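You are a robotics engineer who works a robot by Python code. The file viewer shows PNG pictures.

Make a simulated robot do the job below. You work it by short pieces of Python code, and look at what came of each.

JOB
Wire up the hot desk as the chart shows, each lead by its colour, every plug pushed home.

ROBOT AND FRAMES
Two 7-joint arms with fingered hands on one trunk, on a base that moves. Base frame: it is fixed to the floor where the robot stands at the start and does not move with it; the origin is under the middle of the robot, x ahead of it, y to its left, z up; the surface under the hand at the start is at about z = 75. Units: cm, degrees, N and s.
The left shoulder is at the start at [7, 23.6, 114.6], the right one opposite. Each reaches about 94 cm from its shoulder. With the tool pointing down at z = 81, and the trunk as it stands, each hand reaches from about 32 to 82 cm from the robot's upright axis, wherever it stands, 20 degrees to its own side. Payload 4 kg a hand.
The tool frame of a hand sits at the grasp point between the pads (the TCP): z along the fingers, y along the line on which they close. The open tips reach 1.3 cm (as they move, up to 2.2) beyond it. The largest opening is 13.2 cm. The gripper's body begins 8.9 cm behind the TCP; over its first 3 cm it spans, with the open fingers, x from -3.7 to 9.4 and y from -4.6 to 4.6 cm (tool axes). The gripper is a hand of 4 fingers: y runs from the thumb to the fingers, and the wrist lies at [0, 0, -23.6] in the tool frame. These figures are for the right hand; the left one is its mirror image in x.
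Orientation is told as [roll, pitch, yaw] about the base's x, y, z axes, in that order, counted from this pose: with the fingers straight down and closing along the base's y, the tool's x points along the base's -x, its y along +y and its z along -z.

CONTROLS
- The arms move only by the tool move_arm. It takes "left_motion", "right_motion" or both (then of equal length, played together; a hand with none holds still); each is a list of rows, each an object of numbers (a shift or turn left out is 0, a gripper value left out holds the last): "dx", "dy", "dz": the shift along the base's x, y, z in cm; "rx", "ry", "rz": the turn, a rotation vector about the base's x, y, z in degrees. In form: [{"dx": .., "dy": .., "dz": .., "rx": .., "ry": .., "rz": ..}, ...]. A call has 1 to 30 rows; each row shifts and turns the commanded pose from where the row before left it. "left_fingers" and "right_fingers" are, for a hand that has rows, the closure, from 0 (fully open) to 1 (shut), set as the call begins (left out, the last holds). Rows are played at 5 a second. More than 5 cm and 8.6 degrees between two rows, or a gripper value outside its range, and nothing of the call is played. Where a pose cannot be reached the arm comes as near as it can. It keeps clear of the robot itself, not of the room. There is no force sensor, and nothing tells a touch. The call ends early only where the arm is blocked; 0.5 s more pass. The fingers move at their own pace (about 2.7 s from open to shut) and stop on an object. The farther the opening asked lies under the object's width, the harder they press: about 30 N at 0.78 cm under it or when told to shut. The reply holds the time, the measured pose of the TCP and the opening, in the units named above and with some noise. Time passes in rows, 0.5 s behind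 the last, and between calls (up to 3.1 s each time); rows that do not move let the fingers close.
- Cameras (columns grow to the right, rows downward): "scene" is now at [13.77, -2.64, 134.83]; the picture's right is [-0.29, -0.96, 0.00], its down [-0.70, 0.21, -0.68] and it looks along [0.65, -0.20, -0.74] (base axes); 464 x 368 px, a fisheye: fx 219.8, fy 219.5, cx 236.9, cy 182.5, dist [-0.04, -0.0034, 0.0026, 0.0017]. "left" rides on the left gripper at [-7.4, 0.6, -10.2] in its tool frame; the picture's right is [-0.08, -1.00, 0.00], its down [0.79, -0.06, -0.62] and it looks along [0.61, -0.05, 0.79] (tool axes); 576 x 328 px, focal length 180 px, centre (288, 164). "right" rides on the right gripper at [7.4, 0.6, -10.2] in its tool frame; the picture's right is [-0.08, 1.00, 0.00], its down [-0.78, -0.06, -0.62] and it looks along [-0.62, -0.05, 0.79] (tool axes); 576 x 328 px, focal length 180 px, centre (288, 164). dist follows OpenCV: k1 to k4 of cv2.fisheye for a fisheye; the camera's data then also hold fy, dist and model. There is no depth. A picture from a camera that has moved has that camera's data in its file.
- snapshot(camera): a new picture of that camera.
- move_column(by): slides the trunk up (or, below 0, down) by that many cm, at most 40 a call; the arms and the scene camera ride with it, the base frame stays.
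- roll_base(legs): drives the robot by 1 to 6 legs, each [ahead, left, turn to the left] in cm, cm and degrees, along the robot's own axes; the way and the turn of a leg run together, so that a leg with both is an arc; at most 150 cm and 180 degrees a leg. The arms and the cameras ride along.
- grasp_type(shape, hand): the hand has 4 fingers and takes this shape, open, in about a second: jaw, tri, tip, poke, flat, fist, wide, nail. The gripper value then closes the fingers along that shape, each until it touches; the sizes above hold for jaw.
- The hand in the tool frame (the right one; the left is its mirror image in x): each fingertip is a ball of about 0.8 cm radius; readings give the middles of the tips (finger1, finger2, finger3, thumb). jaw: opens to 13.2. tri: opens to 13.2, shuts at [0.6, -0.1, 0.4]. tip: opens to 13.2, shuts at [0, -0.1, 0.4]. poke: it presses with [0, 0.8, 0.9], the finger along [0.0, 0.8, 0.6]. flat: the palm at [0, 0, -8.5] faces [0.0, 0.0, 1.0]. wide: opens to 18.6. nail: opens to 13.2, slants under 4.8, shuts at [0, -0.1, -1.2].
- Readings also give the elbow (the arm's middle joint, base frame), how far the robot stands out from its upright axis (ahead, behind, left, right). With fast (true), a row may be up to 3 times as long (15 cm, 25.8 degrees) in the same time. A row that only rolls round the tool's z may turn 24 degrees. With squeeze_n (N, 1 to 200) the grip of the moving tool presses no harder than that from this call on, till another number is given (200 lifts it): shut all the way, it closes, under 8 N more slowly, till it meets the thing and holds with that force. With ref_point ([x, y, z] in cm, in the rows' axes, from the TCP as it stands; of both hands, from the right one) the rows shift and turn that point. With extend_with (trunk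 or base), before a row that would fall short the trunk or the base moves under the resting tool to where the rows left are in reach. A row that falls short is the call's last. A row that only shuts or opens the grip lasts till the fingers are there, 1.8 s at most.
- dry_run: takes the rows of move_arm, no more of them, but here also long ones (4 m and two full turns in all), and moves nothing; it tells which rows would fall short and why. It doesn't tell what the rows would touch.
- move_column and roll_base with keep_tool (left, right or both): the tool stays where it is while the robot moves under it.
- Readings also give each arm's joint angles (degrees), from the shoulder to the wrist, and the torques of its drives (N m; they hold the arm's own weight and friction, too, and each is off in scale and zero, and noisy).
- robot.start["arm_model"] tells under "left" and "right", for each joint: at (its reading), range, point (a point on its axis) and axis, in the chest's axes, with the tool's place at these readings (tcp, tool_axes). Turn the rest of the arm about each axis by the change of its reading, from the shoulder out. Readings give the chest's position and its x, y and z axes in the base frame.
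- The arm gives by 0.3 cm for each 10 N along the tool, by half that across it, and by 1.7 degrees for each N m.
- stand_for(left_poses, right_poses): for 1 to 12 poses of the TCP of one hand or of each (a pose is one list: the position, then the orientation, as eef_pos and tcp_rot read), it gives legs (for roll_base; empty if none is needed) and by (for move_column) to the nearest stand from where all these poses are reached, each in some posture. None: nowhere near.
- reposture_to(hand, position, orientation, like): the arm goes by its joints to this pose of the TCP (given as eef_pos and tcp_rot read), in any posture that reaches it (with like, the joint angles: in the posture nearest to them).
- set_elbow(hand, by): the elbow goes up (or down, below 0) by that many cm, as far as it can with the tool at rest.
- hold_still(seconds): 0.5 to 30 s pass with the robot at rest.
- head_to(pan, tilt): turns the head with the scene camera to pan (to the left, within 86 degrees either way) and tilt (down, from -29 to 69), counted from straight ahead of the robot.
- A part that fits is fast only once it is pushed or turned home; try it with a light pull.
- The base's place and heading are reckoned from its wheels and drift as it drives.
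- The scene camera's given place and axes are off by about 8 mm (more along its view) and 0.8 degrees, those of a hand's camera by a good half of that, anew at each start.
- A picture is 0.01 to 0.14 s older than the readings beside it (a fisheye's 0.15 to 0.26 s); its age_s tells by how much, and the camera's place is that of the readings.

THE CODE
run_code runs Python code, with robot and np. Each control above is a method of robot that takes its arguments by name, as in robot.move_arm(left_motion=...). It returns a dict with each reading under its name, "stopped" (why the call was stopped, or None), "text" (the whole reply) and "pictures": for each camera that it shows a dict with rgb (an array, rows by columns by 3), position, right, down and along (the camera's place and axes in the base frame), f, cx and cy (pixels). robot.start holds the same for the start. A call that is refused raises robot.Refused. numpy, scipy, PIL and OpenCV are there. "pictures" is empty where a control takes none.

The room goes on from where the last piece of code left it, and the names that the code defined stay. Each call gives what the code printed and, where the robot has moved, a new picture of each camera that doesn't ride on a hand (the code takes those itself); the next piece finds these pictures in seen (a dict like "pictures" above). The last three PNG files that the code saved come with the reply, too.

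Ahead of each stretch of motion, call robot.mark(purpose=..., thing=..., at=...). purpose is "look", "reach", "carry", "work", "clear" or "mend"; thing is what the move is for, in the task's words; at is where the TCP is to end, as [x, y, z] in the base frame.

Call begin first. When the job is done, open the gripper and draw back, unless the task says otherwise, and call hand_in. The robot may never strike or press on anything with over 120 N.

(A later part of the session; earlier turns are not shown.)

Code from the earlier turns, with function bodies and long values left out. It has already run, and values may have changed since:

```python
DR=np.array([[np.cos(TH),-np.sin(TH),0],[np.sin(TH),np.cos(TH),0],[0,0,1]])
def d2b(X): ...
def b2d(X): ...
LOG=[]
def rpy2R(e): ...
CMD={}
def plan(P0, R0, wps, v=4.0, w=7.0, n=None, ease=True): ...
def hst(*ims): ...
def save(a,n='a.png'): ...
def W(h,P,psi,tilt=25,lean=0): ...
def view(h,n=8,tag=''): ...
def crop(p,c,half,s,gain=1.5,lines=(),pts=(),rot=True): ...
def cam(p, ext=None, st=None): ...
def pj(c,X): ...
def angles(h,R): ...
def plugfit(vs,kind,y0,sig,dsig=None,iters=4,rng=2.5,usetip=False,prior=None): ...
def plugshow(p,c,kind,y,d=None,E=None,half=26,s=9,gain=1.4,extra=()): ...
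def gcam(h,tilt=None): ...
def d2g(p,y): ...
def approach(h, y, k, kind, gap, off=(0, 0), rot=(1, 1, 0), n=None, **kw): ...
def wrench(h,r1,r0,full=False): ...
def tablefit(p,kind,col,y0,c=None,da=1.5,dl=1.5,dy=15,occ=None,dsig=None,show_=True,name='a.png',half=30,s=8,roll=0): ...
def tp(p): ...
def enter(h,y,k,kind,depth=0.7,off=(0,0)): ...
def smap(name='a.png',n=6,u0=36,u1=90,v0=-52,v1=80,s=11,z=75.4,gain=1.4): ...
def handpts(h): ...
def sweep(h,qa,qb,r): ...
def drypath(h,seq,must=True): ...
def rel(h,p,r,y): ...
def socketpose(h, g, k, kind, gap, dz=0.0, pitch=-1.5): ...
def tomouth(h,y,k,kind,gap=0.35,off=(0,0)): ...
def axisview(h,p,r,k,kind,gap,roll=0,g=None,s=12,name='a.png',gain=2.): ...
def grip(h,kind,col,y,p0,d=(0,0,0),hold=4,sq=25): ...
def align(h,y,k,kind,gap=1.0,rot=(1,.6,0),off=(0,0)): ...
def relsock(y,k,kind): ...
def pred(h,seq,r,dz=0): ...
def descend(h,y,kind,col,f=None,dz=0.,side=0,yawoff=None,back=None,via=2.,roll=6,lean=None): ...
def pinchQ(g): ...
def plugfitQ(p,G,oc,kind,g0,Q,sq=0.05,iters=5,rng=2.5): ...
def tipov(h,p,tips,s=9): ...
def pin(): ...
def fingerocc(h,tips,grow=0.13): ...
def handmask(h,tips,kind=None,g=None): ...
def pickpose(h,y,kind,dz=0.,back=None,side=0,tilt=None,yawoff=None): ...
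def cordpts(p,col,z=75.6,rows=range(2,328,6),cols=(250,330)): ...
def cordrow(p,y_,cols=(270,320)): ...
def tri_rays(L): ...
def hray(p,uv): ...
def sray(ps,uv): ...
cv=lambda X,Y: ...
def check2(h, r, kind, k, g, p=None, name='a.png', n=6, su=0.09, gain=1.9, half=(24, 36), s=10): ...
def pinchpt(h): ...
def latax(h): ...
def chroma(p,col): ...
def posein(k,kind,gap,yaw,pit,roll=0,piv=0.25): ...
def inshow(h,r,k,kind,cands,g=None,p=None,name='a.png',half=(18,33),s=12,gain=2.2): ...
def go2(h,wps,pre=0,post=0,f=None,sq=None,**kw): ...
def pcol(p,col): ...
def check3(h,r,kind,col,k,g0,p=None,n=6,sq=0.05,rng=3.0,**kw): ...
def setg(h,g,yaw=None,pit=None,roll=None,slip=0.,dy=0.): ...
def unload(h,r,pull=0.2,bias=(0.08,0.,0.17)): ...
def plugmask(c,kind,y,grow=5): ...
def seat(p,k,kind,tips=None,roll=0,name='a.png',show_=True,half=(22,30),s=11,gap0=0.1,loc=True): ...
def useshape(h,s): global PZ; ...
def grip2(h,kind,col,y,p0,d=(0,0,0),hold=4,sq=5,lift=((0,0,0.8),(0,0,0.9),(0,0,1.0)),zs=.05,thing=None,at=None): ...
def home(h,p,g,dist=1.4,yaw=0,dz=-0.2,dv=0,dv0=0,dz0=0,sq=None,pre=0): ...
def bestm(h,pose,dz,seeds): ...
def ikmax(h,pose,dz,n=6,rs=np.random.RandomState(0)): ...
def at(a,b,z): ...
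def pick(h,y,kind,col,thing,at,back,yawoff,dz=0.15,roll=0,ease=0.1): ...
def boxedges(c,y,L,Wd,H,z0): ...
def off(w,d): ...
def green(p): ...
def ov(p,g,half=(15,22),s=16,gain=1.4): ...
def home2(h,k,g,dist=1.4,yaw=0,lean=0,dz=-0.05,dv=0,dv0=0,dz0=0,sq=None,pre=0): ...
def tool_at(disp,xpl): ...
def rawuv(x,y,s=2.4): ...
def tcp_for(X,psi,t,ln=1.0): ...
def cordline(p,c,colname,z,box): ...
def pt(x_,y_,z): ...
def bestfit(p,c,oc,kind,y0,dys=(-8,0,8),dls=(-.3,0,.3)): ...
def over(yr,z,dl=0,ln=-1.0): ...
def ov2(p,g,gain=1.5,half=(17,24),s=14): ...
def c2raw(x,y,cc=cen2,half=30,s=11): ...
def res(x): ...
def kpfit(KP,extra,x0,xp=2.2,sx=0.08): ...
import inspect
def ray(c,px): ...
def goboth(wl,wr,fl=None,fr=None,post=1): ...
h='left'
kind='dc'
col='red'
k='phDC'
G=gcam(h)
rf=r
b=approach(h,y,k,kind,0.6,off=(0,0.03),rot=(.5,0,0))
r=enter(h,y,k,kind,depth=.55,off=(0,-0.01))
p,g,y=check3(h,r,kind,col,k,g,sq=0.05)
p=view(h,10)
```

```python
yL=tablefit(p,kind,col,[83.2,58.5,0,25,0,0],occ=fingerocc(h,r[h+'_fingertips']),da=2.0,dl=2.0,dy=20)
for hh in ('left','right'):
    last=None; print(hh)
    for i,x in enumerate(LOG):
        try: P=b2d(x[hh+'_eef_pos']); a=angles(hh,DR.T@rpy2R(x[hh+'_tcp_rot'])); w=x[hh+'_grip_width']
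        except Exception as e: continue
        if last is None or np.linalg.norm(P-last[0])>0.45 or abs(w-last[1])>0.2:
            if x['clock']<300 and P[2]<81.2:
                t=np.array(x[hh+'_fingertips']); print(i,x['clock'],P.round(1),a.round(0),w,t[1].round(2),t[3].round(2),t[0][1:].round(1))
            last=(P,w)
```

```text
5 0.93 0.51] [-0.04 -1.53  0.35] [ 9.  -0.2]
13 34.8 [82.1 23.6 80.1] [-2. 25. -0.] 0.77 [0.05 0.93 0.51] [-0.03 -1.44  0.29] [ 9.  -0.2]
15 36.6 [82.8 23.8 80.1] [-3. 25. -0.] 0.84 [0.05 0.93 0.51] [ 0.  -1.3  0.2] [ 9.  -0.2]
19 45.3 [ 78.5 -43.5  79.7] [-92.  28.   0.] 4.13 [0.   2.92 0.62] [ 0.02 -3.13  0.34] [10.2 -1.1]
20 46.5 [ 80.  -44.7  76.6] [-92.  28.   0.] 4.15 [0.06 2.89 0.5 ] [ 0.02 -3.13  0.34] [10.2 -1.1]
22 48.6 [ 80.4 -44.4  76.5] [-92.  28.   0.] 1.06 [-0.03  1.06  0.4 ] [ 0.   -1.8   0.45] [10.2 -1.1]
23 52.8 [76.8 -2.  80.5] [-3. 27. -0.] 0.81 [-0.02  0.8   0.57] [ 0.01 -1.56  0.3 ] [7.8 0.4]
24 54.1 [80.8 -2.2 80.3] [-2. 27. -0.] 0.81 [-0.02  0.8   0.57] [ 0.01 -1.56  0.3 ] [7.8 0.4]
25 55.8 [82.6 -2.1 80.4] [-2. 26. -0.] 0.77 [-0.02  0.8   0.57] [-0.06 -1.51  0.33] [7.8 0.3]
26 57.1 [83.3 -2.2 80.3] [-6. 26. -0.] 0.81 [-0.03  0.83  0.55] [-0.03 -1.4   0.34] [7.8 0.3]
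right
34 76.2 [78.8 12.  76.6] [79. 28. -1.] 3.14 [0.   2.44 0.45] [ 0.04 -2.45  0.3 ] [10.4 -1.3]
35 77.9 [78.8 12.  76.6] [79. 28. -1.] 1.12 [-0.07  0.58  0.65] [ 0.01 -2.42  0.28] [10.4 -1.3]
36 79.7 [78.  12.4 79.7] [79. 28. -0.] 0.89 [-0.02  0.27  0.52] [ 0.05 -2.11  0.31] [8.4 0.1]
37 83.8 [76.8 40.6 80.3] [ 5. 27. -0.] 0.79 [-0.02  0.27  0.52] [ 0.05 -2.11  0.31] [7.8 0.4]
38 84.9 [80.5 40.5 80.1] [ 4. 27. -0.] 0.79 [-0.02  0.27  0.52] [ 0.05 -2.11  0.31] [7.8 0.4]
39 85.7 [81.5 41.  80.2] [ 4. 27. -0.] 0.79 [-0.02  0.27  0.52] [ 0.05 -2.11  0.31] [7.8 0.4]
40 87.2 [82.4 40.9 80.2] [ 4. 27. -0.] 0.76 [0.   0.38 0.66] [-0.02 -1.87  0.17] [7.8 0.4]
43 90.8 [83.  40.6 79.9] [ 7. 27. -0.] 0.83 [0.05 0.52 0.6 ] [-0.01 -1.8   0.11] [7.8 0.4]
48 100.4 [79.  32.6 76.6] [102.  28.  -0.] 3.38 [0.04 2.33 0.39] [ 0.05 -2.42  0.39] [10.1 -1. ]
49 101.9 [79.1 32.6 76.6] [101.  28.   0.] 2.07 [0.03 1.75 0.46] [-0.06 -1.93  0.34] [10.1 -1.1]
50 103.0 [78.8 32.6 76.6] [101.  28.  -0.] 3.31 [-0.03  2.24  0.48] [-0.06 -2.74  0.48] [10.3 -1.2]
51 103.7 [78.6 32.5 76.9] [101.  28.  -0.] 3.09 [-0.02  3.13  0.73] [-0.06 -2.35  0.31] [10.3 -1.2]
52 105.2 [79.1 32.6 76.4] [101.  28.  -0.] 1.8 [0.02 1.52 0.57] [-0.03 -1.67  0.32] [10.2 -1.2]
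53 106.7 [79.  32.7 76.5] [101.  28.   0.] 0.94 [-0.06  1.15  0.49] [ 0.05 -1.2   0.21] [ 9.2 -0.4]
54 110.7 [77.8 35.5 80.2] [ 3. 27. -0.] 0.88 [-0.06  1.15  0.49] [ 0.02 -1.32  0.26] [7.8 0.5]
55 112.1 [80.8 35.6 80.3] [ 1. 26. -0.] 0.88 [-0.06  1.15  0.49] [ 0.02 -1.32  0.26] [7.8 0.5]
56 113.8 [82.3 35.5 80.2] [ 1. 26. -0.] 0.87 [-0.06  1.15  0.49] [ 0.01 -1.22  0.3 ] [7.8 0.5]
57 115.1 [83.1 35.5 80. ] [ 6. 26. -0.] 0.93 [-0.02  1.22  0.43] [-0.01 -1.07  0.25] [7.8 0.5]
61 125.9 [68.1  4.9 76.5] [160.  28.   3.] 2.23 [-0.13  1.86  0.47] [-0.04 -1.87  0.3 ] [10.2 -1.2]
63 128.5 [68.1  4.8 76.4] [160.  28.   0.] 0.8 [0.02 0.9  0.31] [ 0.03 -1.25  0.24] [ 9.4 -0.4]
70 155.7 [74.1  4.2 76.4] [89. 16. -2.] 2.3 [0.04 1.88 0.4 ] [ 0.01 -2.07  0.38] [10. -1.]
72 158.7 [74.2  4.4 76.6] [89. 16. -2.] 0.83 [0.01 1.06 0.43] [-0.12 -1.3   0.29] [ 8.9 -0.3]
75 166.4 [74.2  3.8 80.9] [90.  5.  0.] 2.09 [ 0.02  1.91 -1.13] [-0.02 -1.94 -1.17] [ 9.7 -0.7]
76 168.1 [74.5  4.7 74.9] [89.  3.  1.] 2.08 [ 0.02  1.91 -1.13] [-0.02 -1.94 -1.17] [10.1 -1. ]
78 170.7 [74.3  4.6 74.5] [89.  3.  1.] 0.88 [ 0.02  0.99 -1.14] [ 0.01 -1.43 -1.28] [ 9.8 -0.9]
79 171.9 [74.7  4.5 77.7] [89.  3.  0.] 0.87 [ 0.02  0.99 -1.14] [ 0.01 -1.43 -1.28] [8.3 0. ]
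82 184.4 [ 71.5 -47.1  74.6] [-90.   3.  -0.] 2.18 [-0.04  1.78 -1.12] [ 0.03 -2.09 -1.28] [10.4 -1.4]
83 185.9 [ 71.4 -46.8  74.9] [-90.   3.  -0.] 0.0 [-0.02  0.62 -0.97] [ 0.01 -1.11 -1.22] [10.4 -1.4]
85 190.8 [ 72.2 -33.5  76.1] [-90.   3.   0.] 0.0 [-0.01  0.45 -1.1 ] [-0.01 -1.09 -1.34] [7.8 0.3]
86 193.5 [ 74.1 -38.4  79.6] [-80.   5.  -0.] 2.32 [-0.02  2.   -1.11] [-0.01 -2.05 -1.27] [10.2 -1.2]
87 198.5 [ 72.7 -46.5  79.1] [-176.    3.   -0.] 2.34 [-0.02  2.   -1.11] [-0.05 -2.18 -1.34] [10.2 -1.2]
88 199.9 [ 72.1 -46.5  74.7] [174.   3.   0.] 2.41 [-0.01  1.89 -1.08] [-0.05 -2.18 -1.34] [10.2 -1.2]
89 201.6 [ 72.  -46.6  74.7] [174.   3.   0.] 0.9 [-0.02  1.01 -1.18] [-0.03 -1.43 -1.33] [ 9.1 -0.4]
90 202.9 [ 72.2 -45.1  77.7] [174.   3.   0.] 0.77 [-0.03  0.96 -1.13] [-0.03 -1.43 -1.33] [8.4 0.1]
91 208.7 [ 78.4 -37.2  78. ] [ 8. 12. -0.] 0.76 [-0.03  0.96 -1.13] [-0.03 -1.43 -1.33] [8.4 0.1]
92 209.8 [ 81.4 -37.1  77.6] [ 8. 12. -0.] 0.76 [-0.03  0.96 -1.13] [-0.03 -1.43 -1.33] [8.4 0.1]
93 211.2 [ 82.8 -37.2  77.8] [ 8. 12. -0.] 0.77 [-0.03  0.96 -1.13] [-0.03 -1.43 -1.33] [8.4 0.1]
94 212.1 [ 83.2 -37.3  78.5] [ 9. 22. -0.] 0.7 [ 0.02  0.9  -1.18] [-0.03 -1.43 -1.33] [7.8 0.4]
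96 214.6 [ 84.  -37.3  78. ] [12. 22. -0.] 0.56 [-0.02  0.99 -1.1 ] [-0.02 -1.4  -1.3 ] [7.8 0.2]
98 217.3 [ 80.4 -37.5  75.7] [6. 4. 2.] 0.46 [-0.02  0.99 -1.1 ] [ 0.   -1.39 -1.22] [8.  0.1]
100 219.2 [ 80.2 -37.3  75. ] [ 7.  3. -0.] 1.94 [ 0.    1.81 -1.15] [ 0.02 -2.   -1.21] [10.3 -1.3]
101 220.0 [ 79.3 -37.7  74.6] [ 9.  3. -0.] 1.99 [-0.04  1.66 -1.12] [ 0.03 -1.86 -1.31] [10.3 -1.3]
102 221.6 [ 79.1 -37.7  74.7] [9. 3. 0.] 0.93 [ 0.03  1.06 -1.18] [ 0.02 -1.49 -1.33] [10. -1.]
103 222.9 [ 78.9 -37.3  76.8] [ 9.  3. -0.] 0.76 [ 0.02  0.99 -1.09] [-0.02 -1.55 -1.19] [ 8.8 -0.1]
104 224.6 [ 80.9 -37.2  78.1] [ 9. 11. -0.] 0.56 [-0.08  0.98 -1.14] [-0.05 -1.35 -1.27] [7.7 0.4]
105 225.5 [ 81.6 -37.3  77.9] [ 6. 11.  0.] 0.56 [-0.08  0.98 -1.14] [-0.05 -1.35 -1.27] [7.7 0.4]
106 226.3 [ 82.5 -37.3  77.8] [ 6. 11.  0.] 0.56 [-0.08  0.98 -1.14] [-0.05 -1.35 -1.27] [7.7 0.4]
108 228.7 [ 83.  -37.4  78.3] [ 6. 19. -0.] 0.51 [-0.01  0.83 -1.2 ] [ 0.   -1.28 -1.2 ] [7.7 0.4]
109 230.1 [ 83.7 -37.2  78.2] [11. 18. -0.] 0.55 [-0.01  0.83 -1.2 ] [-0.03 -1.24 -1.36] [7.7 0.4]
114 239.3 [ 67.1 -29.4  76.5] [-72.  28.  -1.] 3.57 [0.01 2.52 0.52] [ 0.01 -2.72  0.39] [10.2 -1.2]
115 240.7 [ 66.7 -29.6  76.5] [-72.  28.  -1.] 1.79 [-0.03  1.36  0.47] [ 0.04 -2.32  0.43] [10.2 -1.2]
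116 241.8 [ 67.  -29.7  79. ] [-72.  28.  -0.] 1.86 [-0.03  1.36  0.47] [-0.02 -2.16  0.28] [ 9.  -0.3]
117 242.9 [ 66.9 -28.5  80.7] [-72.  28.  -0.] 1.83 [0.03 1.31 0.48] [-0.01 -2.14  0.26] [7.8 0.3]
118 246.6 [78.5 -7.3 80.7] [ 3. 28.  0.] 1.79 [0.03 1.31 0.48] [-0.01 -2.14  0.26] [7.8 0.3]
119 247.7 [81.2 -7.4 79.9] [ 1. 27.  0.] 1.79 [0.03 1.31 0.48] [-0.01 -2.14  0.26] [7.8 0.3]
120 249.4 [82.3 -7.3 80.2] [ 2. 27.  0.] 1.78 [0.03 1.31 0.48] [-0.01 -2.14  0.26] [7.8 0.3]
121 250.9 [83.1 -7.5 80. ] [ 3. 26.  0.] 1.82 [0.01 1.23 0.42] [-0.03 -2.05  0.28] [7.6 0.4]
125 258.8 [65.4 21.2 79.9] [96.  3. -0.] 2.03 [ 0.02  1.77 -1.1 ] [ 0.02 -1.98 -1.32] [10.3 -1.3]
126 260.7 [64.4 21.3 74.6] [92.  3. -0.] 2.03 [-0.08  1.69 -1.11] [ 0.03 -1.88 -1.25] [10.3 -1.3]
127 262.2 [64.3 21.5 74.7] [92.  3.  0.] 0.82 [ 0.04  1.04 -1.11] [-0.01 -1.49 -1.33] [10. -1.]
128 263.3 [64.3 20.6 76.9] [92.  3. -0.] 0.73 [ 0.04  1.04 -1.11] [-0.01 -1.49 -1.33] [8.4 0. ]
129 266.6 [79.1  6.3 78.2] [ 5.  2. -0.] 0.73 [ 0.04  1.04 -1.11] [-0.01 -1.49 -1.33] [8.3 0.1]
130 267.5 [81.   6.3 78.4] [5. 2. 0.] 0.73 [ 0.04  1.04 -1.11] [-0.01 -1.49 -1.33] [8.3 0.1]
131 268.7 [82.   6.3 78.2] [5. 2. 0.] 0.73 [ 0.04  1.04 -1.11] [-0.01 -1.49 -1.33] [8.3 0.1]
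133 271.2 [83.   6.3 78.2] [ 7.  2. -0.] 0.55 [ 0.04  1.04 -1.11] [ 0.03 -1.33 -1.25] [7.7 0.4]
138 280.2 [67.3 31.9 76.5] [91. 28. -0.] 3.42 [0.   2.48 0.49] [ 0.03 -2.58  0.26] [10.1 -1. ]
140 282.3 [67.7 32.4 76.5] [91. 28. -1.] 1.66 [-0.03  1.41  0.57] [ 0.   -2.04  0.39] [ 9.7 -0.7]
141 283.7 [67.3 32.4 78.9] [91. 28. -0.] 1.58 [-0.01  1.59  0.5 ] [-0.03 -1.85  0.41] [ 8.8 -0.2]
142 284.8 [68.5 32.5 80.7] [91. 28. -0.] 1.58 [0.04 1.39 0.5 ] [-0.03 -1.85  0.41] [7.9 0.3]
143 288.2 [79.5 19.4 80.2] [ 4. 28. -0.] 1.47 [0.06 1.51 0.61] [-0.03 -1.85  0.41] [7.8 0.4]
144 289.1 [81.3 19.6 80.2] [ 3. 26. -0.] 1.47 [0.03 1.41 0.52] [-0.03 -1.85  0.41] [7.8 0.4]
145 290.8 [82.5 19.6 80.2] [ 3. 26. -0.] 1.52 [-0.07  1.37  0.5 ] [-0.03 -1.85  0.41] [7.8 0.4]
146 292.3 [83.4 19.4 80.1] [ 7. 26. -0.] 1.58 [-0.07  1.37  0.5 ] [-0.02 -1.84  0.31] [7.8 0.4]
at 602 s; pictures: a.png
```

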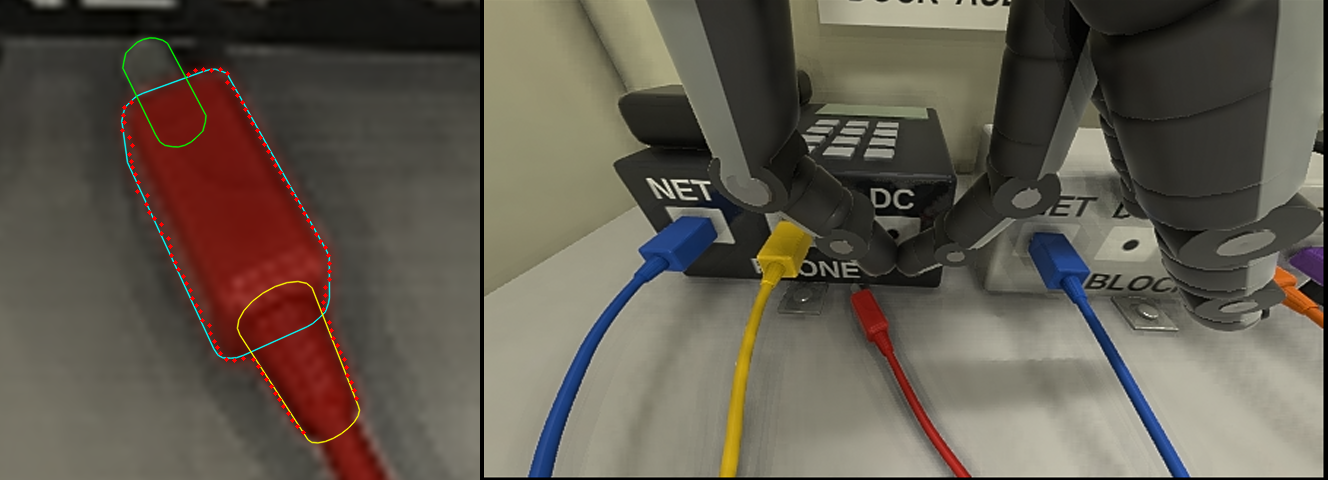

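```python
for i,x in enumerate(LOG):
    try: P=b2d(x['right_eef_pos']); a=angles('right',DR.T@rpy2R(x['right_tcp_rot'])); w=x['right_grip_width']
    except Exception as e: continue
    if 520<x['clock']<580:
        t=np.array(x['right_fingertips']); print(i,x['clock'],P.round(2),a.round(0),w,t[1].round(2),t[3].round(2),t[0][1:].round(1))
for i,x in enumerate(LOG[:27]):
    try: P=b2d(x['left_eef_pos']); a=angles('left',DR.T@rpy2R(x['left_tcp_rot'])); w=x['left_grip_width']
    except Exception as e: continue
    t=np.array(x['left_fingertips']); print(i,x['clock'],P.round(2),a.round(0),w,t[1].round(2),t[3].round(2),t[0][1:].round(1))
print(yL)
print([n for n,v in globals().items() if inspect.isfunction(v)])
```

```text
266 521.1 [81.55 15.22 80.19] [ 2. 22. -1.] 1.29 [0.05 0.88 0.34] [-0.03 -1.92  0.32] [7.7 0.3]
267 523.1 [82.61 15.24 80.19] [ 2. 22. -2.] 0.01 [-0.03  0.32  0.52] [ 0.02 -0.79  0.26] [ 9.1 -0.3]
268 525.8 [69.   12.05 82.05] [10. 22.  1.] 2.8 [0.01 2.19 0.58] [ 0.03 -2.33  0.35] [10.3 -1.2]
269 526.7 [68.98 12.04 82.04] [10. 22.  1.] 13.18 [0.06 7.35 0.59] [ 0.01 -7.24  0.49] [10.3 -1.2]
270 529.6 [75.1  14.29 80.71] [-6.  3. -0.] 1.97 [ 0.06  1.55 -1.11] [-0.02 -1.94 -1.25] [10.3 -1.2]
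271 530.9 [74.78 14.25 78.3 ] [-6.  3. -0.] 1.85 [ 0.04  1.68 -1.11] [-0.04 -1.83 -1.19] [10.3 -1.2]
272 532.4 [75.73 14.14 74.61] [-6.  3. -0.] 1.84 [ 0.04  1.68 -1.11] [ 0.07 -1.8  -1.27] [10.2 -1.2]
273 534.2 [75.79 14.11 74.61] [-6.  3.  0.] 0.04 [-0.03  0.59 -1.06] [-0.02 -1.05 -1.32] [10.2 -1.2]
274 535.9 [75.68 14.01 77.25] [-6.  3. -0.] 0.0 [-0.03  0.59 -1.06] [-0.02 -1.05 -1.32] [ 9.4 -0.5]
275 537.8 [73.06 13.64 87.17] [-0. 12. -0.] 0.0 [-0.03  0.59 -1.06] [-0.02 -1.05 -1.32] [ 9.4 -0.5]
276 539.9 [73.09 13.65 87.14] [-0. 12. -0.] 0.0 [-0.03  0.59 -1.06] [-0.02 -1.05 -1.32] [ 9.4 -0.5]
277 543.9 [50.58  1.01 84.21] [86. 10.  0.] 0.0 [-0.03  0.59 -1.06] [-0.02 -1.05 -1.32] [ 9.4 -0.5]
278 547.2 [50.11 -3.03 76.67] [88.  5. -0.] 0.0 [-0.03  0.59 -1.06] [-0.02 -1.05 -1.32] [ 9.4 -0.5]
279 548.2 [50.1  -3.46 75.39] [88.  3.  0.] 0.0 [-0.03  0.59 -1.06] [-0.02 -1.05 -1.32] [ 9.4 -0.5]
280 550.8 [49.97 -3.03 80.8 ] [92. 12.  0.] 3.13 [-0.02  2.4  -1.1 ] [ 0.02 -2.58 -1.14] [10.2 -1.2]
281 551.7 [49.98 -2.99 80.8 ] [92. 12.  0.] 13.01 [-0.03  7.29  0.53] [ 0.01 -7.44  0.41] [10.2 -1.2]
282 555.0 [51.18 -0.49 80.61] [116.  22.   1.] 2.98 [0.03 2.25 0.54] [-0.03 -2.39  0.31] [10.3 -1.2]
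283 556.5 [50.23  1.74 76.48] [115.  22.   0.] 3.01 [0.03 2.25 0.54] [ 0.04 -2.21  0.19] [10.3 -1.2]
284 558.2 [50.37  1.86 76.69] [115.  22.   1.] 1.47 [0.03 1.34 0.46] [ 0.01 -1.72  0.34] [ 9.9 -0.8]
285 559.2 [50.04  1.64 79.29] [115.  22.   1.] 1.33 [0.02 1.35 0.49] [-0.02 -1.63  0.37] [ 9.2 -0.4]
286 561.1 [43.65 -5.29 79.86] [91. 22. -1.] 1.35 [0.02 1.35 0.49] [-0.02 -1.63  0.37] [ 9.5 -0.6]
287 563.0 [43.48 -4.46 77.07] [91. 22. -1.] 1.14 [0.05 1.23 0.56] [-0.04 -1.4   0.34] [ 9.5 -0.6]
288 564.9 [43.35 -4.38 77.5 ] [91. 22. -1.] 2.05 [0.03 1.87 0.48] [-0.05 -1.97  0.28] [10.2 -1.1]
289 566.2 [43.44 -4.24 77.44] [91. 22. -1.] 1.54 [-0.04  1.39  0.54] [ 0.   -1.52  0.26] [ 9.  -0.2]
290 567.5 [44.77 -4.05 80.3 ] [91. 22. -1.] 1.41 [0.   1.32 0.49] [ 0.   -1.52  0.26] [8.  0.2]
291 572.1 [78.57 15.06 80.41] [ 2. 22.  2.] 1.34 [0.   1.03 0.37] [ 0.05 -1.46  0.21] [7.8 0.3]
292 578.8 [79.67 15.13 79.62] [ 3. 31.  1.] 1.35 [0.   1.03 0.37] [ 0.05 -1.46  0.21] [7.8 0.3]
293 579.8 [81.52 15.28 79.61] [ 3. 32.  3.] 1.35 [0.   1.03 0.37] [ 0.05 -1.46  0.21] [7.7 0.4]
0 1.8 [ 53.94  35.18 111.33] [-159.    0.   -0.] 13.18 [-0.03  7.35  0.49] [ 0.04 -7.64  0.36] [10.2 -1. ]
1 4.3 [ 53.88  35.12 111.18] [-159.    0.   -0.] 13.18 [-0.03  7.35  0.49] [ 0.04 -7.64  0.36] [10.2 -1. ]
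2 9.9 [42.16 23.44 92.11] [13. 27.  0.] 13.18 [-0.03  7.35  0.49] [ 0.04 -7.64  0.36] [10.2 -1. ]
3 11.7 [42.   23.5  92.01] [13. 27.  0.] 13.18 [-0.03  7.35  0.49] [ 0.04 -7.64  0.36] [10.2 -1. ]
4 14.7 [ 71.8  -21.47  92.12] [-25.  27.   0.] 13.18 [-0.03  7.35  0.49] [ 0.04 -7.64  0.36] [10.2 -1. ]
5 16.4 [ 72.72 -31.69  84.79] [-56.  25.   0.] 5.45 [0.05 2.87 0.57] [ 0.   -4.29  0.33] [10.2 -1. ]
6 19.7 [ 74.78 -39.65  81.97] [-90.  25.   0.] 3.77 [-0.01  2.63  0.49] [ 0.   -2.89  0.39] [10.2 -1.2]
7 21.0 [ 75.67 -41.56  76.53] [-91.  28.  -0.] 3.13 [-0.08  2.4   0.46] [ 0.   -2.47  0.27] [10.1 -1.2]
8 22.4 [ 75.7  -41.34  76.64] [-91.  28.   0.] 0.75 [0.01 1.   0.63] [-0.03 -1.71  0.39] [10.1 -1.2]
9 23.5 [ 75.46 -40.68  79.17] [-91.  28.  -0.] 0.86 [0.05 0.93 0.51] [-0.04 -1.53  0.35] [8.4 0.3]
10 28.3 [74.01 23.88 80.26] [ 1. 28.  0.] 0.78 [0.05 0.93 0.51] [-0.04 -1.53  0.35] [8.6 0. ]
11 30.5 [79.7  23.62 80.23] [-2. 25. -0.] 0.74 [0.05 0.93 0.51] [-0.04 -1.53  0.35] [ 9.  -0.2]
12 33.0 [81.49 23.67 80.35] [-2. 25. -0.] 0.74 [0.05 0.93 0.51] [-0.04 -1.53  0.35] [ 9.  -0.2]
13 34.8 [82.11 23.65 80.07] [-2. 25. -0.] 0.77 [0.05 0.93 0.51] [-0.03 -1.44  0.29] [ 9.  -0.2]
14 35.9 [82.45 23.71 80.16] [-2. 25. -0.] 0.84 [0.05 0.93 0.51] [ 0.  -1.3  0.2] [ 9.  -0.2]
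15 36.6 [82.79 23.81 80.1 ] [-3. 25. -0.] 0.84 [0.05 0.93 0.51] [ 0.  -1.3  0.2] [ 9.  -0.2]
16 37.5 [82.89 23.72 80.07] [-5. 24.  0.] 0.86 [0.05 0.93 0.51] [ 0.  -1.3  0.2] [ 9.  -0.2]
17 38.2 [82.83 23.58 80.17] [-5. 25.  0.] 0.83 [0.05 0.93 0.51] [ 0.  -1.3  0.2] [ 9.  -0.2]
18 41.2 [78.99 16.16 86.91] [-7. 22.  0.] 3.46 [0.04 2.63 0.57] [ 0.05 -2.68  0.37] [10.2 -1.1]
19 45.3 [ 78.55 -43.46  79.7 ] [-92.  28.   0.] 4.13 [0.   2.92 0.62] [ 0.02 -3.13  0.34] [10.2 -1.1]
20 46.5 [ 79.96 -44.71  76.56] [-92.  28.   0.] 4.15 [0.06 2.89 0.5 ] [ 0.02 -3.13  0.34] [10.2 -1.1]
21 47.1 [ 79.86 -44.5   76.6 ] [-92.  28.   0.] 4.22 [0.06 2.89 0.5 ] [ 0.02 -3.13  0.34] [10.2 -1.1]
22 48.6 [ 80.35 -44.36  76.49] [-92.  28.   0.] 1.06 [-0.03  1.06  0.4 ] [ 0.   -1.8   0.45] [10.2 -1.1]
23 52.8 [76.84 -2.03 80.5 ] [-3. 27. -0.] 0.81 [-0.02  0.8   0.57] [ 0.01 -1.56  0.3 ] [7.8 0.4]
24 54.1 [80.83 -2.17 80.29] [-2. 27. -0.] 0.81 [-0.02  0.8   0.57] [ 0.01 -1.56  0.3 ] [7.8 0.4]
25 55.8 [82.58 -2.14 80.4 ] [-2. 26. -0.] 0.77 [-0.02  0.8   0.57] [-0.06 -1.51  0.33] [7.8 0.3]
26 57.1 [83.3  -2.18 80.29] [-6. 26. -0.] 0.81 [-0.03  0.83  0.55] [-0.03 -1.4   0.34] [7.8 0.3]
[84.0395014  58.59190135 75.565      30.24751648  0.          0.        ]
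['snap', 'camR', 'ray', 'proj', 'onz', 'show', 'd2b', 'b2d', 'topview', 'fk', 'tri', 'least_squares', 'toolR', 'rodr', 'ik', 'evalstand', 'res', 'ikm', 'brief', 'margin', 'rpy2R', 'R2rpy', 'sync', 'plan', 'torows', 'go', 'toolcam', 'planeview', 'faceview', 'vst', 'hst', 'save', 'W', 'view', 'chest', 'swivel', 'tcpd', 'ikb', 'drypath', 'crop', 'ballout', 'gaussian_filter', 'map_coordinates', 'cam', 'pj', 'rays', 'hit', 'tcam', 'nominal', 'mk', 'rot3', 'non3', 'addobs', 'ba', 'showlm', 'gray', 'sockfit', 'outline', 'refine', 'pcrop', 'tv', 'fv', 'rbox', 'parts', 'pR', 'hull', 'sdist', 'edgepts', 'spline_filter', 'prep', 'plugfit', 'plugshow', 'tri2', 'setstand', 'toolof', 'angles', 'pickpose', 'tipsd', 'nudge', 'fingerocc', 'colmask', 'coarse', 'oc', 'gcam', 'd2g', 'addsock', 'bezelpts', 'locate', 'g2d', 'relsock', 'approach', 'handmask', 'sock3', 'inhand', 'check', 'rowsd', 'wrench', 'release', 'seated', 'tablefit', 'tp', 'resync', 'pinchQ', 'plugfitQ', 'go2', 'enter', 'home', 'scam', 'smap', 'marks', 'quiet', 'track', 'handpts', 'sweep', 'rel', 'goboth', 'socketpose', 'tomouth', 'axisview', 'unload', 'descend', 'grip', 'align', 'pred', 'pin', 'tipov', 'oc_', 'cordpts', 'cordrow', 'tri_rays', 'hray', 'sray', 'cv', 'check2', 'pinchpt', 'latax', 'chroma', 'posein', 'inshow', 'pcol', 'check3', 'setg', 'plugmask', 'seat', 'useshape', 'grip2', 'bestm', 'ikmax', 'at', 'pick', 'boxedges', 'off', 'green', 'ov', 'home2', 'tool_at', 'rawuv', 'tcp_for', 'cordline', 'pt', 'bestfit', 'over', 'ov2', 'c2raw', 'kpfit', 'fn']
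at 602 s; pictures: none, as the robot has not moved
```

```python
for hh,ref,ids in [('left',11,[12,13,14,15,16,17]),('left',23,[24,25,26,27]),('right',37,[38,39,40,41,42,43,44]),('right',54,[55,56,57,58]),('right',129,[130,131,132,133]),('left',166,[167,168,169,170]),('left',179,[180,181,182]),('left',190,[191,192,193,194])]:
    for i in ids:
        x=LOG[i]; print(hh,i,b2d(x[hh+'_eef_pos']).round(2),angles(hh,DR.T@rpy2R(x[hh+'_tcp_rot'])).round(0),x[hh+'_grip_width'],end=' '); wrench(hh,x,LOG[ref])
    print()
```

```text
left 12 [81.49 23.67 80.35] [-2. 25. -0.] 0.74    push force (desk) [ 1.4  0.2 -1.9] res [ 0.83  0.49  0.32 -0.63 -0.06  0.23 -0.06]
left 13 [82.11 23.65 80.07] [-2. 25. -0.] 0.77    push force (desk) [ 4.8  0.3 -3.8] res [ 1.87 -0.67  0.78 -0.66 -0.22  0.15 -0.03]
left 14 [82.45 23.71 80.16] [-2. 25. -0.] 0.84    push force (desk) [11.5  0.4 -3.1] res [ 1.66 -0.22  1.13 -1.   -0.2   0.29 -0.03]
left 15 [82.79 23.81 80.1 ] [-3. 25. -0.] 0.84    push force (desk) [13.8 -0.  -3. ] res [ 1.58 -0.15  0.31 -0.73 -0.14  0.21  0.16]
left 16 [82.89 23.72 80.07] [-5. 24.  0.] 0.86    push force (desk) [21.1 -0.2 -4.3] res [ 1.63 -0.85  1.02 -0.75 -0.22  0.16 -0.13]
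left 17 [82.83 23.58 80.17] [-5. 25.  0.] 0.83    push force (desk) [-2.5 -1.4  1.6] res [ 1.4   0.09  0.27 -0.73 -0.11  0.23 -0.12]

left 24 [80.83 -2.17 80.29] [-2. 27. -0.] 0.81    push force (desk) [ 0.6 -0.2  0. ] res [-0.2  -0.12  0.13  0.02 -0.01 -0.02  0.03]
left 25 [82.58 -2.14 80.4 ] [-2. 26. -0.] 0.77    push force (desk) [ 5.7 -0.4 -1.6] res [ 0.52  0.38  0.1  -0.16  0.    0.1   0.08]
left 26 [83.3  -2.18 80.29] [-6. 26. -0.] 0.81    push force (desk) [23.8 -3.  -4. ] res [ 0.56 -0.45  0.4  -0.32 -0.08  0.08 -0.06]
left 27 [83.09 -2.03 80.2 ] [-6. 26. -0.] 0.8    push force (desk) [-0.6 -1.1  0.3] res [ 0.13  0.71  0.31 -0.09  0.03  0.09 -0.  ]

right 38 [80.48 40.55 80.11] [ 4. 27. -0.] 0.79    push force (desk) [ 1.4  0.9 -1.6] res [ 1.07 -0.69 -0.56 -0.66 -0.02  0.16  0.02]
right 39 [81.5  40.97 80.18] [ 4. 27. -0.] 0.79    push force (desk) [ 1.8  0.9 -1.3] res [ 1.6  -0.11 -0.92 -0.43 -0.    0.23  0.01]
right 40 [82.42 40.92 80.2 ] [ 4. 27. -0.] 0.76    push force (desk) [ 5.1  1.4 -1. ] res [ 1.11 -0.68 -0.93 -0.62 -0.02  0.17 -0.03]
right 41 [82.6  40.97 80.29] [ 7. 26. -0.] 0.88    push force (desk) [25.8  7.1 -4.8] res [ 1.12 -0.79 -0.87 -0.77 -0.02  0.19 -0.34]
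right 42 [82.5  40.56 80.11] [ 7. 27. -0.] 0.84    push force (desk) [ 6.3  0.2 -3.5] res [ 1.69 -0.21 -0.58 -0.72 -0.01  0.28 -0.05]
right 43 [83.01 40.58 79.87] [ 7. 27. -0.] 0.83    push force (desk) [10.  -2.8 -2.3] res [ 1.43 -0.06 -0.76 -0.45 -0.    0.22  0.08]
right 44 [83.13 40.55 79.9 ] [ 7. 27. -0.] 0.83    push force (desk) [16.2  1.  -3.7] res [ 1.32 -0.77 -1.11 -0.73 -0.02  0.2  -0.12]

right 55 [80.78 35.63 80.28] [ 1. 26. -0.] 0.88    push force (desk) [ 0.4  0.1 -0.1] res [ 0.73  0.2  -0.8   0.13  0.02  0.07  0.06]
right 56 [82.26 35.5  80.2 ] [ 1. 26. -0.] 0.87    push force (desk) [ 3.9 -1.2  0.2] res [ 0.77 -0.64 -1.39 -0.14  0.    0.05  0.1 ]
right 57 [83.07 35.5  79.96] [ 6. 26. -0.] 0.93    push force (desk) [19.2  2.8 -3.2] res [ 1.26  0.35 -0.83 -0.1   0.03  0.17 -0.09]
right 58 [82.95 35.4  79.98] [ 6. 26. -0.] 0.9    push force (desk) [-0.1 -1.7 -2.2] res [ 0.94 -0.67 -0.62 -0.55 -0.01  0.14 -0.05]

right 130 [81.03  6.25 78.37] [5. 2. 0.] 0.73    push force (desk) [0.  0.1 0.9] res [ 0.25 -0.73  0.21 -0.88 -0.03  0.13 -0.11]
right 131 [82.05  6.31 78.18] [5. 2. 0.] 0.73    push force (desk) [ 2.7  0.2 -0.2] res [ 0.22 -0.74  0.09 -0.7  -0.03  0.1  -0.11]
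right 132 [82.11  6.38 78.39] [ 5.  2. -0.] 0.54    push force (desk) [2.2 1.5 1.4] res [ 0.4  -0.21 -0.18 -0.7   0.    0.14 -0.18]
right 133 [82.98  6.3  78.18] [ 7.  2. -0.] 0.55    push force (desk) [21.   2.9 -3.3] res [ 0.25 -0.14 -0.08 -0.58  0.    0.11 -0.19]

left 167 [80.72 61.37 80.2 ] [-2. 18. -1.] 0.95    push force (desk) [ 0.3 -0.1 -0.1] res [ 0.74 -1.32 -0.61 -0.79 -0.09  0.13 -0.04]
left 168 [82.11 61.3  80.05] [-2. 18. -1.] 0.95    push force (desk) [ 3.8 -0.3 -1.3] res [ 0.44 -0.53 -0.84 -0.33 -0.01  0.07  0.06]
left 169 [83.07 61.56 80.11] [-6. 17. -1.] 0.99    push force (desk) [13.5 -1.5 -0.4] res [ 0.56 -1.12 -1.59 -1.03 -0.01  0.21  0.14]
left 170 [83.08 61.51 80.1 ] [-6. 17. -1.] 0.99    push force (desk) [16.  -2.9 -4.6] res [ 0.57 -1.74 -0.91 -1.17 -0.09  0.18  0.18]

left 180 [80.74 66.53 80.22] [-4. 15. -1.] 0.91    push force (desk) [-0.2  0.   1.2] res [-0.13 -0.36  0.12 -0.45 -0.02  0.07 -0.06]
left 181 [82.01 66.64 80.32] [-4. 15. -1.] 1.01    push force (desk) [2.3 0.3 3.3] res [ 0.18 -0.75 -0.46 -0.44 -0.03  0.05 -0.01]
left 182 [82.85 66.77 80.19] [-6. 14. -1.] 0.98    push force (desk) [14.7 -0.6  0.8] res [ 0.09 -1.89 -0.84 -1.18 -0.07  0.12  0.02]

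left 191 [81.15 48.79 79.95] [-2. 25. -1.] 0.91    push force (desk) [ 1.9 -0.4 -1.8] res [ 0.77  0.75 -0.86 -0.39  0.02  0.22 -0.06]
left 192 [81.98 48.71 80.07] [-2. 25. -1.] 0.94    push force (desk) [6.9 0.1 1. ] res [ 0.72  0.31 -0.63 -0.35 -0.01  0.16 -0.09]
left 193 [82.46 48.7  80.21] [-2. 25. -1.] 0.99    push force (desk) [3.  0.1 0.6] res [ 0.62  0.55 -0.57 -0.38  0.01  0.19 -0.02]
left 194 [83.22 48.89 80.05] [-7. 24. -1.] 0.89    push force (desk) [14.5 -1.  -1.9] res [ 1.2  -0.17 -0.91 -0.66 -0.05  0.2   0.03]
at 602 s; pictures: none, as the robot has not moved
```

```python
TILT=28; G=gcam(h); k='blA'; r0=LOG[-1]
wps=[W(h,[78,56,83.5],-4,17),W(h,[62,36,86],-62,24),W(h,[49.2,18.6,81.8],-119,28)]
seq=plan(*CMD[h],wps); print(len(seq)); pred(h,seq[1::2],r0)
more=[W(h,[48.8,17.8,76.4],-119,28),W(h,[48.8,17.8,80],-119,28),W(h,[46,4,81],-110,28),W(h,[54,10,83.5],-65,28),W(h,[66,30,84],-15,28),W(h,[78.5,44.5,80.4],-2,28)]
pred(h,[seq[-1]]+more,r0)
drypath(h,seq+more,False)
```

```text
20
   [79. 56. 83.] [  63.   48. -103.   79.  -37.  -15.   13.] err 0.0 margin 44.0 elbow [ 49.  67. 130.]
   [74. 53. 84.] [  63.   55. -106.   92.  -32.  -18.    3.] err 0.0 margin 41.0 elbow [ 46.  69. 132.]
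   [70. 49. 85.] [  63.   58. -109.  101.  -29.  -19.   -8.] err 0.0 margin 38.0 elbow [ 45.  70. 132.]
   [67. 43. 86.] [  63.   58. -111.  107.  -27.  -20.  -18.] err 0.0 margin 36.0 elbow [ 45.  70. 132.]
   [63. 38. 86.] [  62.   55. -114.  111.  -26.  -21.  -27.] err 0.0 margin 33.0 elbow [ 46.  69. 131.]
   [60. 33. 86.] [  62.   51. -116.  113.  -26.  -21.  -36.] err 0.0 margin 31.0 elbow [ 47.  68. 130.]
   [57. 29. 85.] [  62.   46. -118.  113.  -28.  -19.  -43.] err 0.0 margin 29.0 elbow [ 50.  66. 129.]
   [54. 25. 84.] [  61.   38. -119.  111.  -30.  -18.  -50.] err 0.0 margin 28.0 elbow [ 52.  63. 127.]
   [51. 21. 83.] [  60.   30. -121.  107.  -33.  -15.  -56.] err 0.0 margin 26.0 elbow [ 55.  59. 126.]
   [49. 19. 82.] [  60.   24. -122.  104.  -34.  -14.  -60.] err 0.0 margin 25.0 elbow [ 56.  55. 125.]
   [49. 19. 82.] [  62.   22. -126.  104.  -32.  -13.  -58.] err 0.0 margin 21.0 elbow [ 57.  55. 125.]
   [49. 18. 76.] [  56.   18. -127.   94.  -27.  -10.  -63.] err 0.0 margin 20.0 elbow [ 56.  52. 122.]
   [49. 18. 80.] [  60.   20. -126.  101.  -30.  -13.  -59.] err 0.0 margin 21.0 elbow [ 57.  54. 124.]
   [46.  4. 81.] [  51.    4. -120.   95.  -33.  -24.  -43.] err 0.0 margin 27.0 elbow [ 57.  44. 120.]
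   [54. 10. 84.] [  46.   20. -113.  107.  -21.  -47.  -23.] err 0.0 margin 34.0 elbow [ 53.  53. 119.]
   [66. 30. 84.] [  43.   42. -101.  110.  -14.  -55.    1.] err 0.0 margin 34.0 elbow [ 46.  63. 122.]
   [78. 44. 80.] [ 47.  43. -93.  87. -21. -36.   7.] err 0.0 margin 54.0 elbow [ 47.  64. 124.]
every row is in reach
at 602 s; pictures: scene
```

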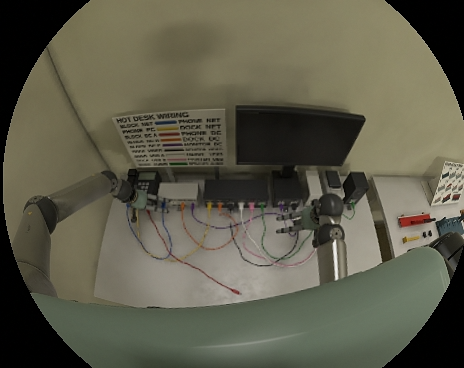

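```python
robot.mark(purpose='reach',thing='red lead, right plug',at=list(d2b([48.8,17.8,76.5])))
r=go2(h,wps,f=0.81,post=1); rf=r
p=view(h,10)
y=tablefit(p,kind,col,[47.9,15.6,0,-115,0,0],occ=fingerocc(h,r[h+'_fingertips']),da=2.0,dl=1.5)
```

```text
t 607.0 None rows 21 pos [49.21 18.29 81.7 ] err [ 0.01 -0.31 -0.1 ] ang [-118.8   28.1   -0.4] w 2.55 q [60.0, 23.0, -123.0, 104.0, -34.0, -14.0, -60.0] tips [[-2.36, 9.94, -0.98], [-0.03, 2.0, 0.47], [2.17, 10.24, -1.2], [0.0, -2.18, 0.38]]
   on table [  48.12   15.76   75.56 -116.82    0.      0.  ] (88, 0.126)
at 607 s; pictures: scene, a.png
```

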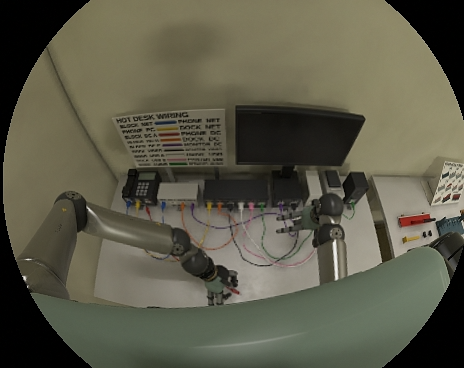

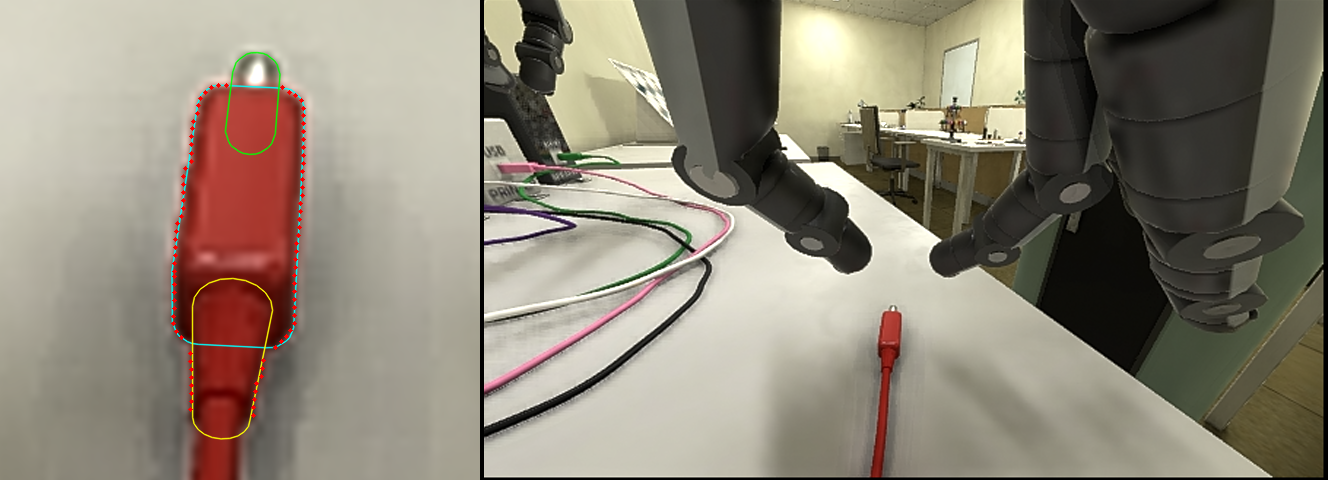

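```python
r,p,y2=descend(h,y,kind,col,back=2.1,yawoff=-4,via=2,roll=0,dz=0.1,lean=-4); F=wrench(h,r,rf)
y3=tablefit(p,kind,col,np.r_[y2[:4],0,0],occ=fingerocc(h,r[h+'_fingertips']),da=0,show_=False); rel(h,p,r,y3)
pd_=p
```

```text
t 608.6 None rows 6 pos [49.2  17.39 76.51] err [ 0.12 -0.48  0.41] ang [-120.5   28.4   -3.3] w 2.62 q [56.0, 17.0, -124.0, 91.0, -33.0, -7.0, -62.0] tips [[-2.36, 9.94, -0.98], [-0.03, 2.0, 0.47], [2.17, 10.24, -1.2], [-0.03, -1.92, 0.15]]
   tool [49.15 17.67 76.59] [-120.5   28.3   -3.5] cmd [49.09 17.86 76.1 ]
   plug [  48.08   15.8    75.55 -116.98    0.      0.  ] (84, 0.131)
   tips rel. plug [[-5.3, -9.65, 1.37], [-2.08, -1.92, 0.73], [-1.44, -10.05, 3.74], [-1.98, 2.01, 0.77]]
   push force (desk) [ -2.3  -0.  -12.2] res [ 0.66 -1.5  -0.2  -0.74 -0.07  0.14 -0.1 ]
   on table [  48.09   15.82   75.56 -116.99    0.      0.  ] (86, 0.132) 
   tips rel. plug [[-5.28, -9.66, 1.36], [-2.06, -1.93, 0.72], [-1.42, -10.05, 3.72], [-1.97, 2.01, 0.76]]
at 609 s; pictures: scene, a.png
```

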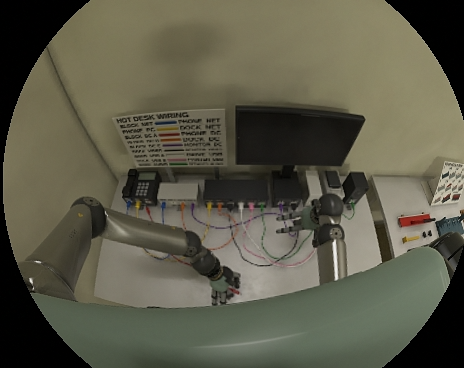

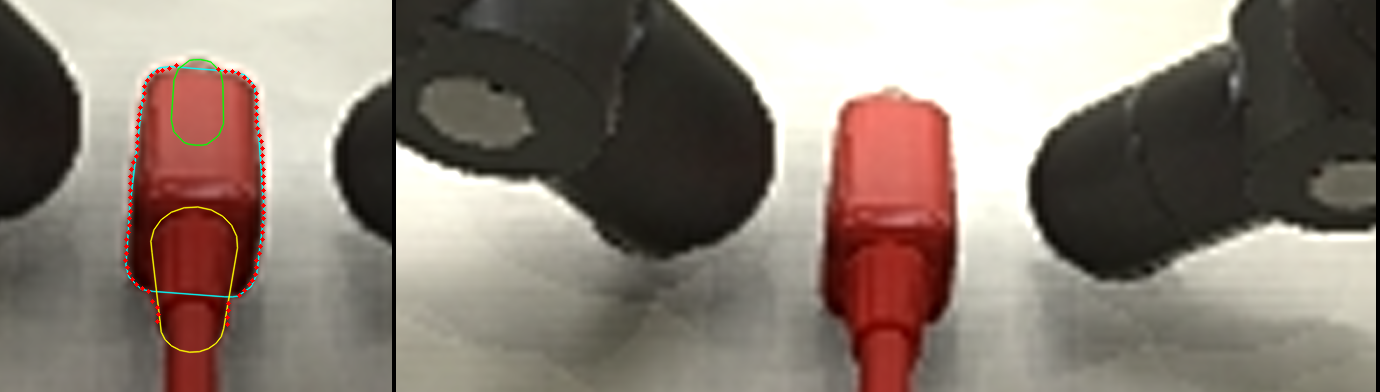

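```python
P=b2d(CMD[h][0]); a=angles(h,DR.T@CMD[h][1]); print(P,a)
fw=np.array([np.cos(np.radians(a[0])),np.sin(np.radians(a[0])),0])
r=go2(h,[W(h,P-0.03*fw+[0,0,0.02],a[0],25,2.0)],n=2,post=4,f=1.0,sq=6)
F=wrench(h,r,rf)
p=view(h,6); tp(p)
y3=tablefit(p,kind,col,np.r_[y2[:4],0,0],occ=fingerocc(h,r[h+'_fingertips']),da=0,show_=False,roll=8); rel(h,p,r,y3)
p1=p
save(hst(plugshow(p,cam(p),kind,y3,None,None,half=28,s=10,gain=1.5),crop(p,pj(gcam(h),[0,0,-.5]),(50,28),10,1.7)))
```

```text
[49.08624843 17.86325257 76.1       ] [-120.8207466    27.92581502   -4.        ]
t 610.3 None rows 6 pos [49.27 17.39 76.36] err [ 0.17 -0.5   0.24] ang [-120.9   25.3    2.1] w 1.13 q [56.0, 18.0, -126.0, 95.0, -29.0, -15.0, -65.0] tips [[-2.27, 9.42, -0.56], [0.05, 1.23, 0.44], [2.28, 9.6, -0.64], [0.01, -1.38, 0.29]]
   push force (desk) [ -1.3  -0.1 -11.4] res [ 0.58 -1.11 -0.38 -0.05 -0.05 -0.02 -0.12]
   tool [49.25 17.44 76.48] [-120.9   25.3    2.1] cmd [49.1  17.89 76.12]
   on table [  48.39   15.79   75.56 -109.83    0.     -5.8 ] (39, 0.246) 
   tips rel. plug [[-5.9, -8.53, 0.11], [-1.85, -0.99, 0.49], [-1.95, -9.57, 2.12], [-1.45, 1.59, 0.71]]
at 610 s; pictures: scene, a.png
```

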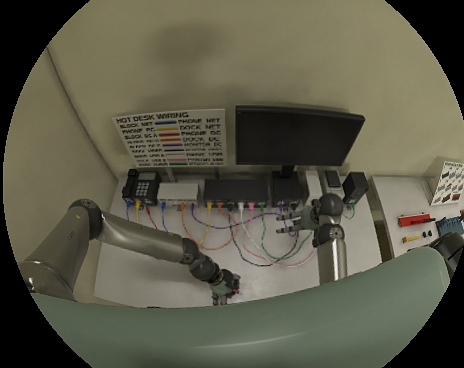

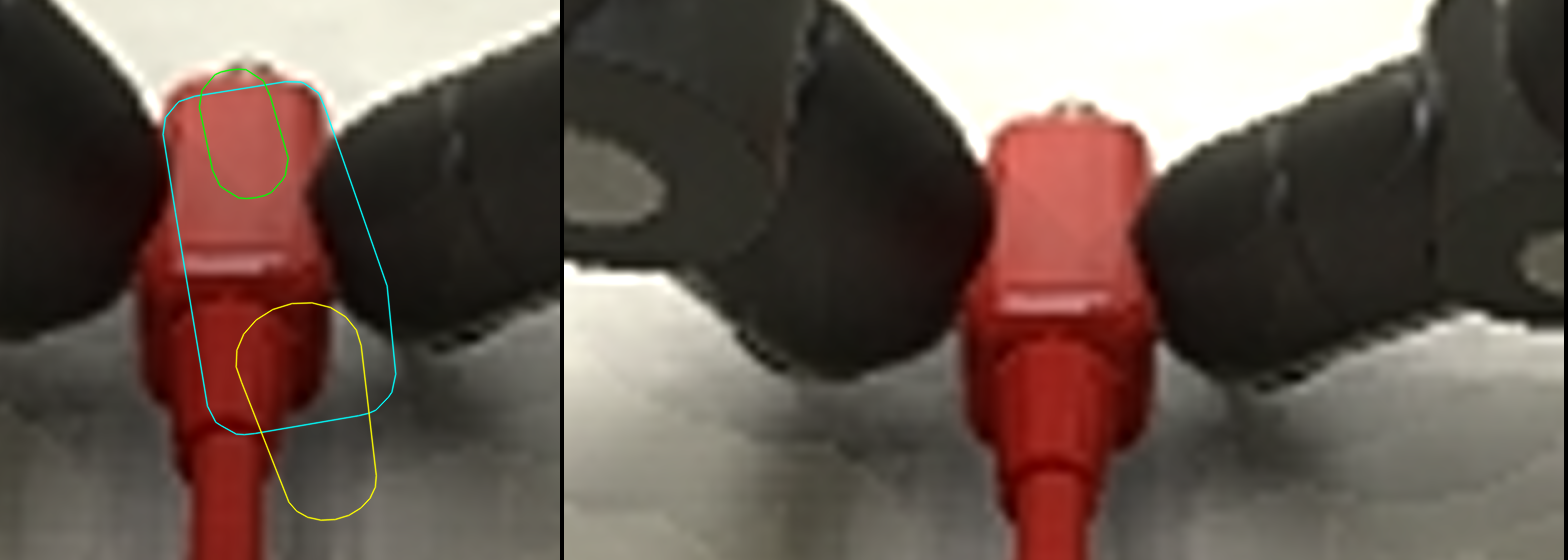

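```python
y3=tablefit(p,kind,col,np.r_[48.2,15.8,0,-119,0,0],occ=fingerocc(h,r[h+'_fingertips']),da=0.6,dl=0.6,dy=6,show_=False,roll=0); rel(h,p,r,y3)
save(hst(plugshow(p,cam(p),kind,y3,None,None,half=28,s=12,gain=1.5)))
```

```text
on table [  48.34   15.61   75.56 -117.91    0.      0.  ] (43, 0.173) 
   tips rel. plug [[-4.82, -9.31, 0.11], [-1.87, -1.27, 0.49], [-0.76, -9.78, 2.12], [-1.83, 1.33, 0.71]]
at 610 s; pictures: a.png
```

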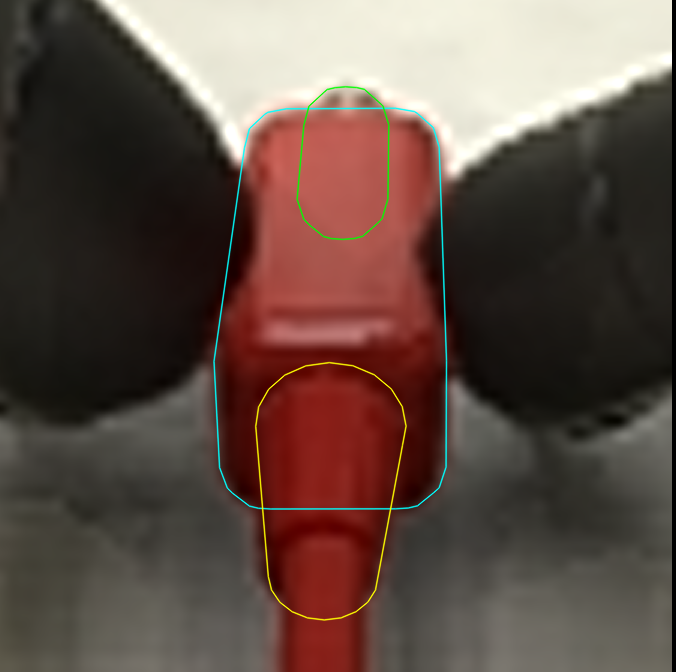

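```python
g=d2g(p,y3); print(g.round(2),pinchQ(g).round(2))
robot.mark(purpose='carry',thing='red lead, right plug to the block DC A socket',at=list(d2b([83,44.5,80])))
P=b2d(CMD[h][0])
r=go2(h,[W(h,P+[0,-0.2,1.3],-120.8,25,0.5),W(h,P+[-0.3,-1.0,3.2],-120,25,-1)],n=4,post=0,f=1.0,sq=7)
p=view(h,8); oc=fingerocc(h,r[h+'_fingertips'])
g1,_,E,q=plugfit([(p,G,oc)],kind,g,[1,1,.1,10,4,8],None,iters=7); print(g1.round(2),q,pinchQ(g1).round(2))
cen=pj(G,[0,0,-.5])
save(hst(crop(p1,cen,(28,28),9,1.8),plugshow(p,G,kind,g1,None,E[0],half=28,s=9,gain=1.8),crop(p,cen,(28,28),9,1.8)))
```

```text
[ 2.08  0.12 -0.82  3.01 -2.56 -2.24] [-1.85 -0.02  0.46]
t 612.2 None rows 4 pos [48.75 16.72 79.23] err [-0.05 -0.17 -0.09] ang [-120.1   25.3   -0.8] w 0.94 q [58.0, 18.0, -124.0, 99.0, -34.0, -16.0, -58.0] tips [[-2.29, 8.94, -0.22], [-0.05, 1.22, 0.49], [2.24, 8.88, -0.16], [0.01, -1.38, 0.29]]
[ 2.1   0.12 -0.86  3.44 -2.93  0.09] (42, 0.058) [-1.87  0.    0.51]
at 612 s; pictures: scene, a.png
```

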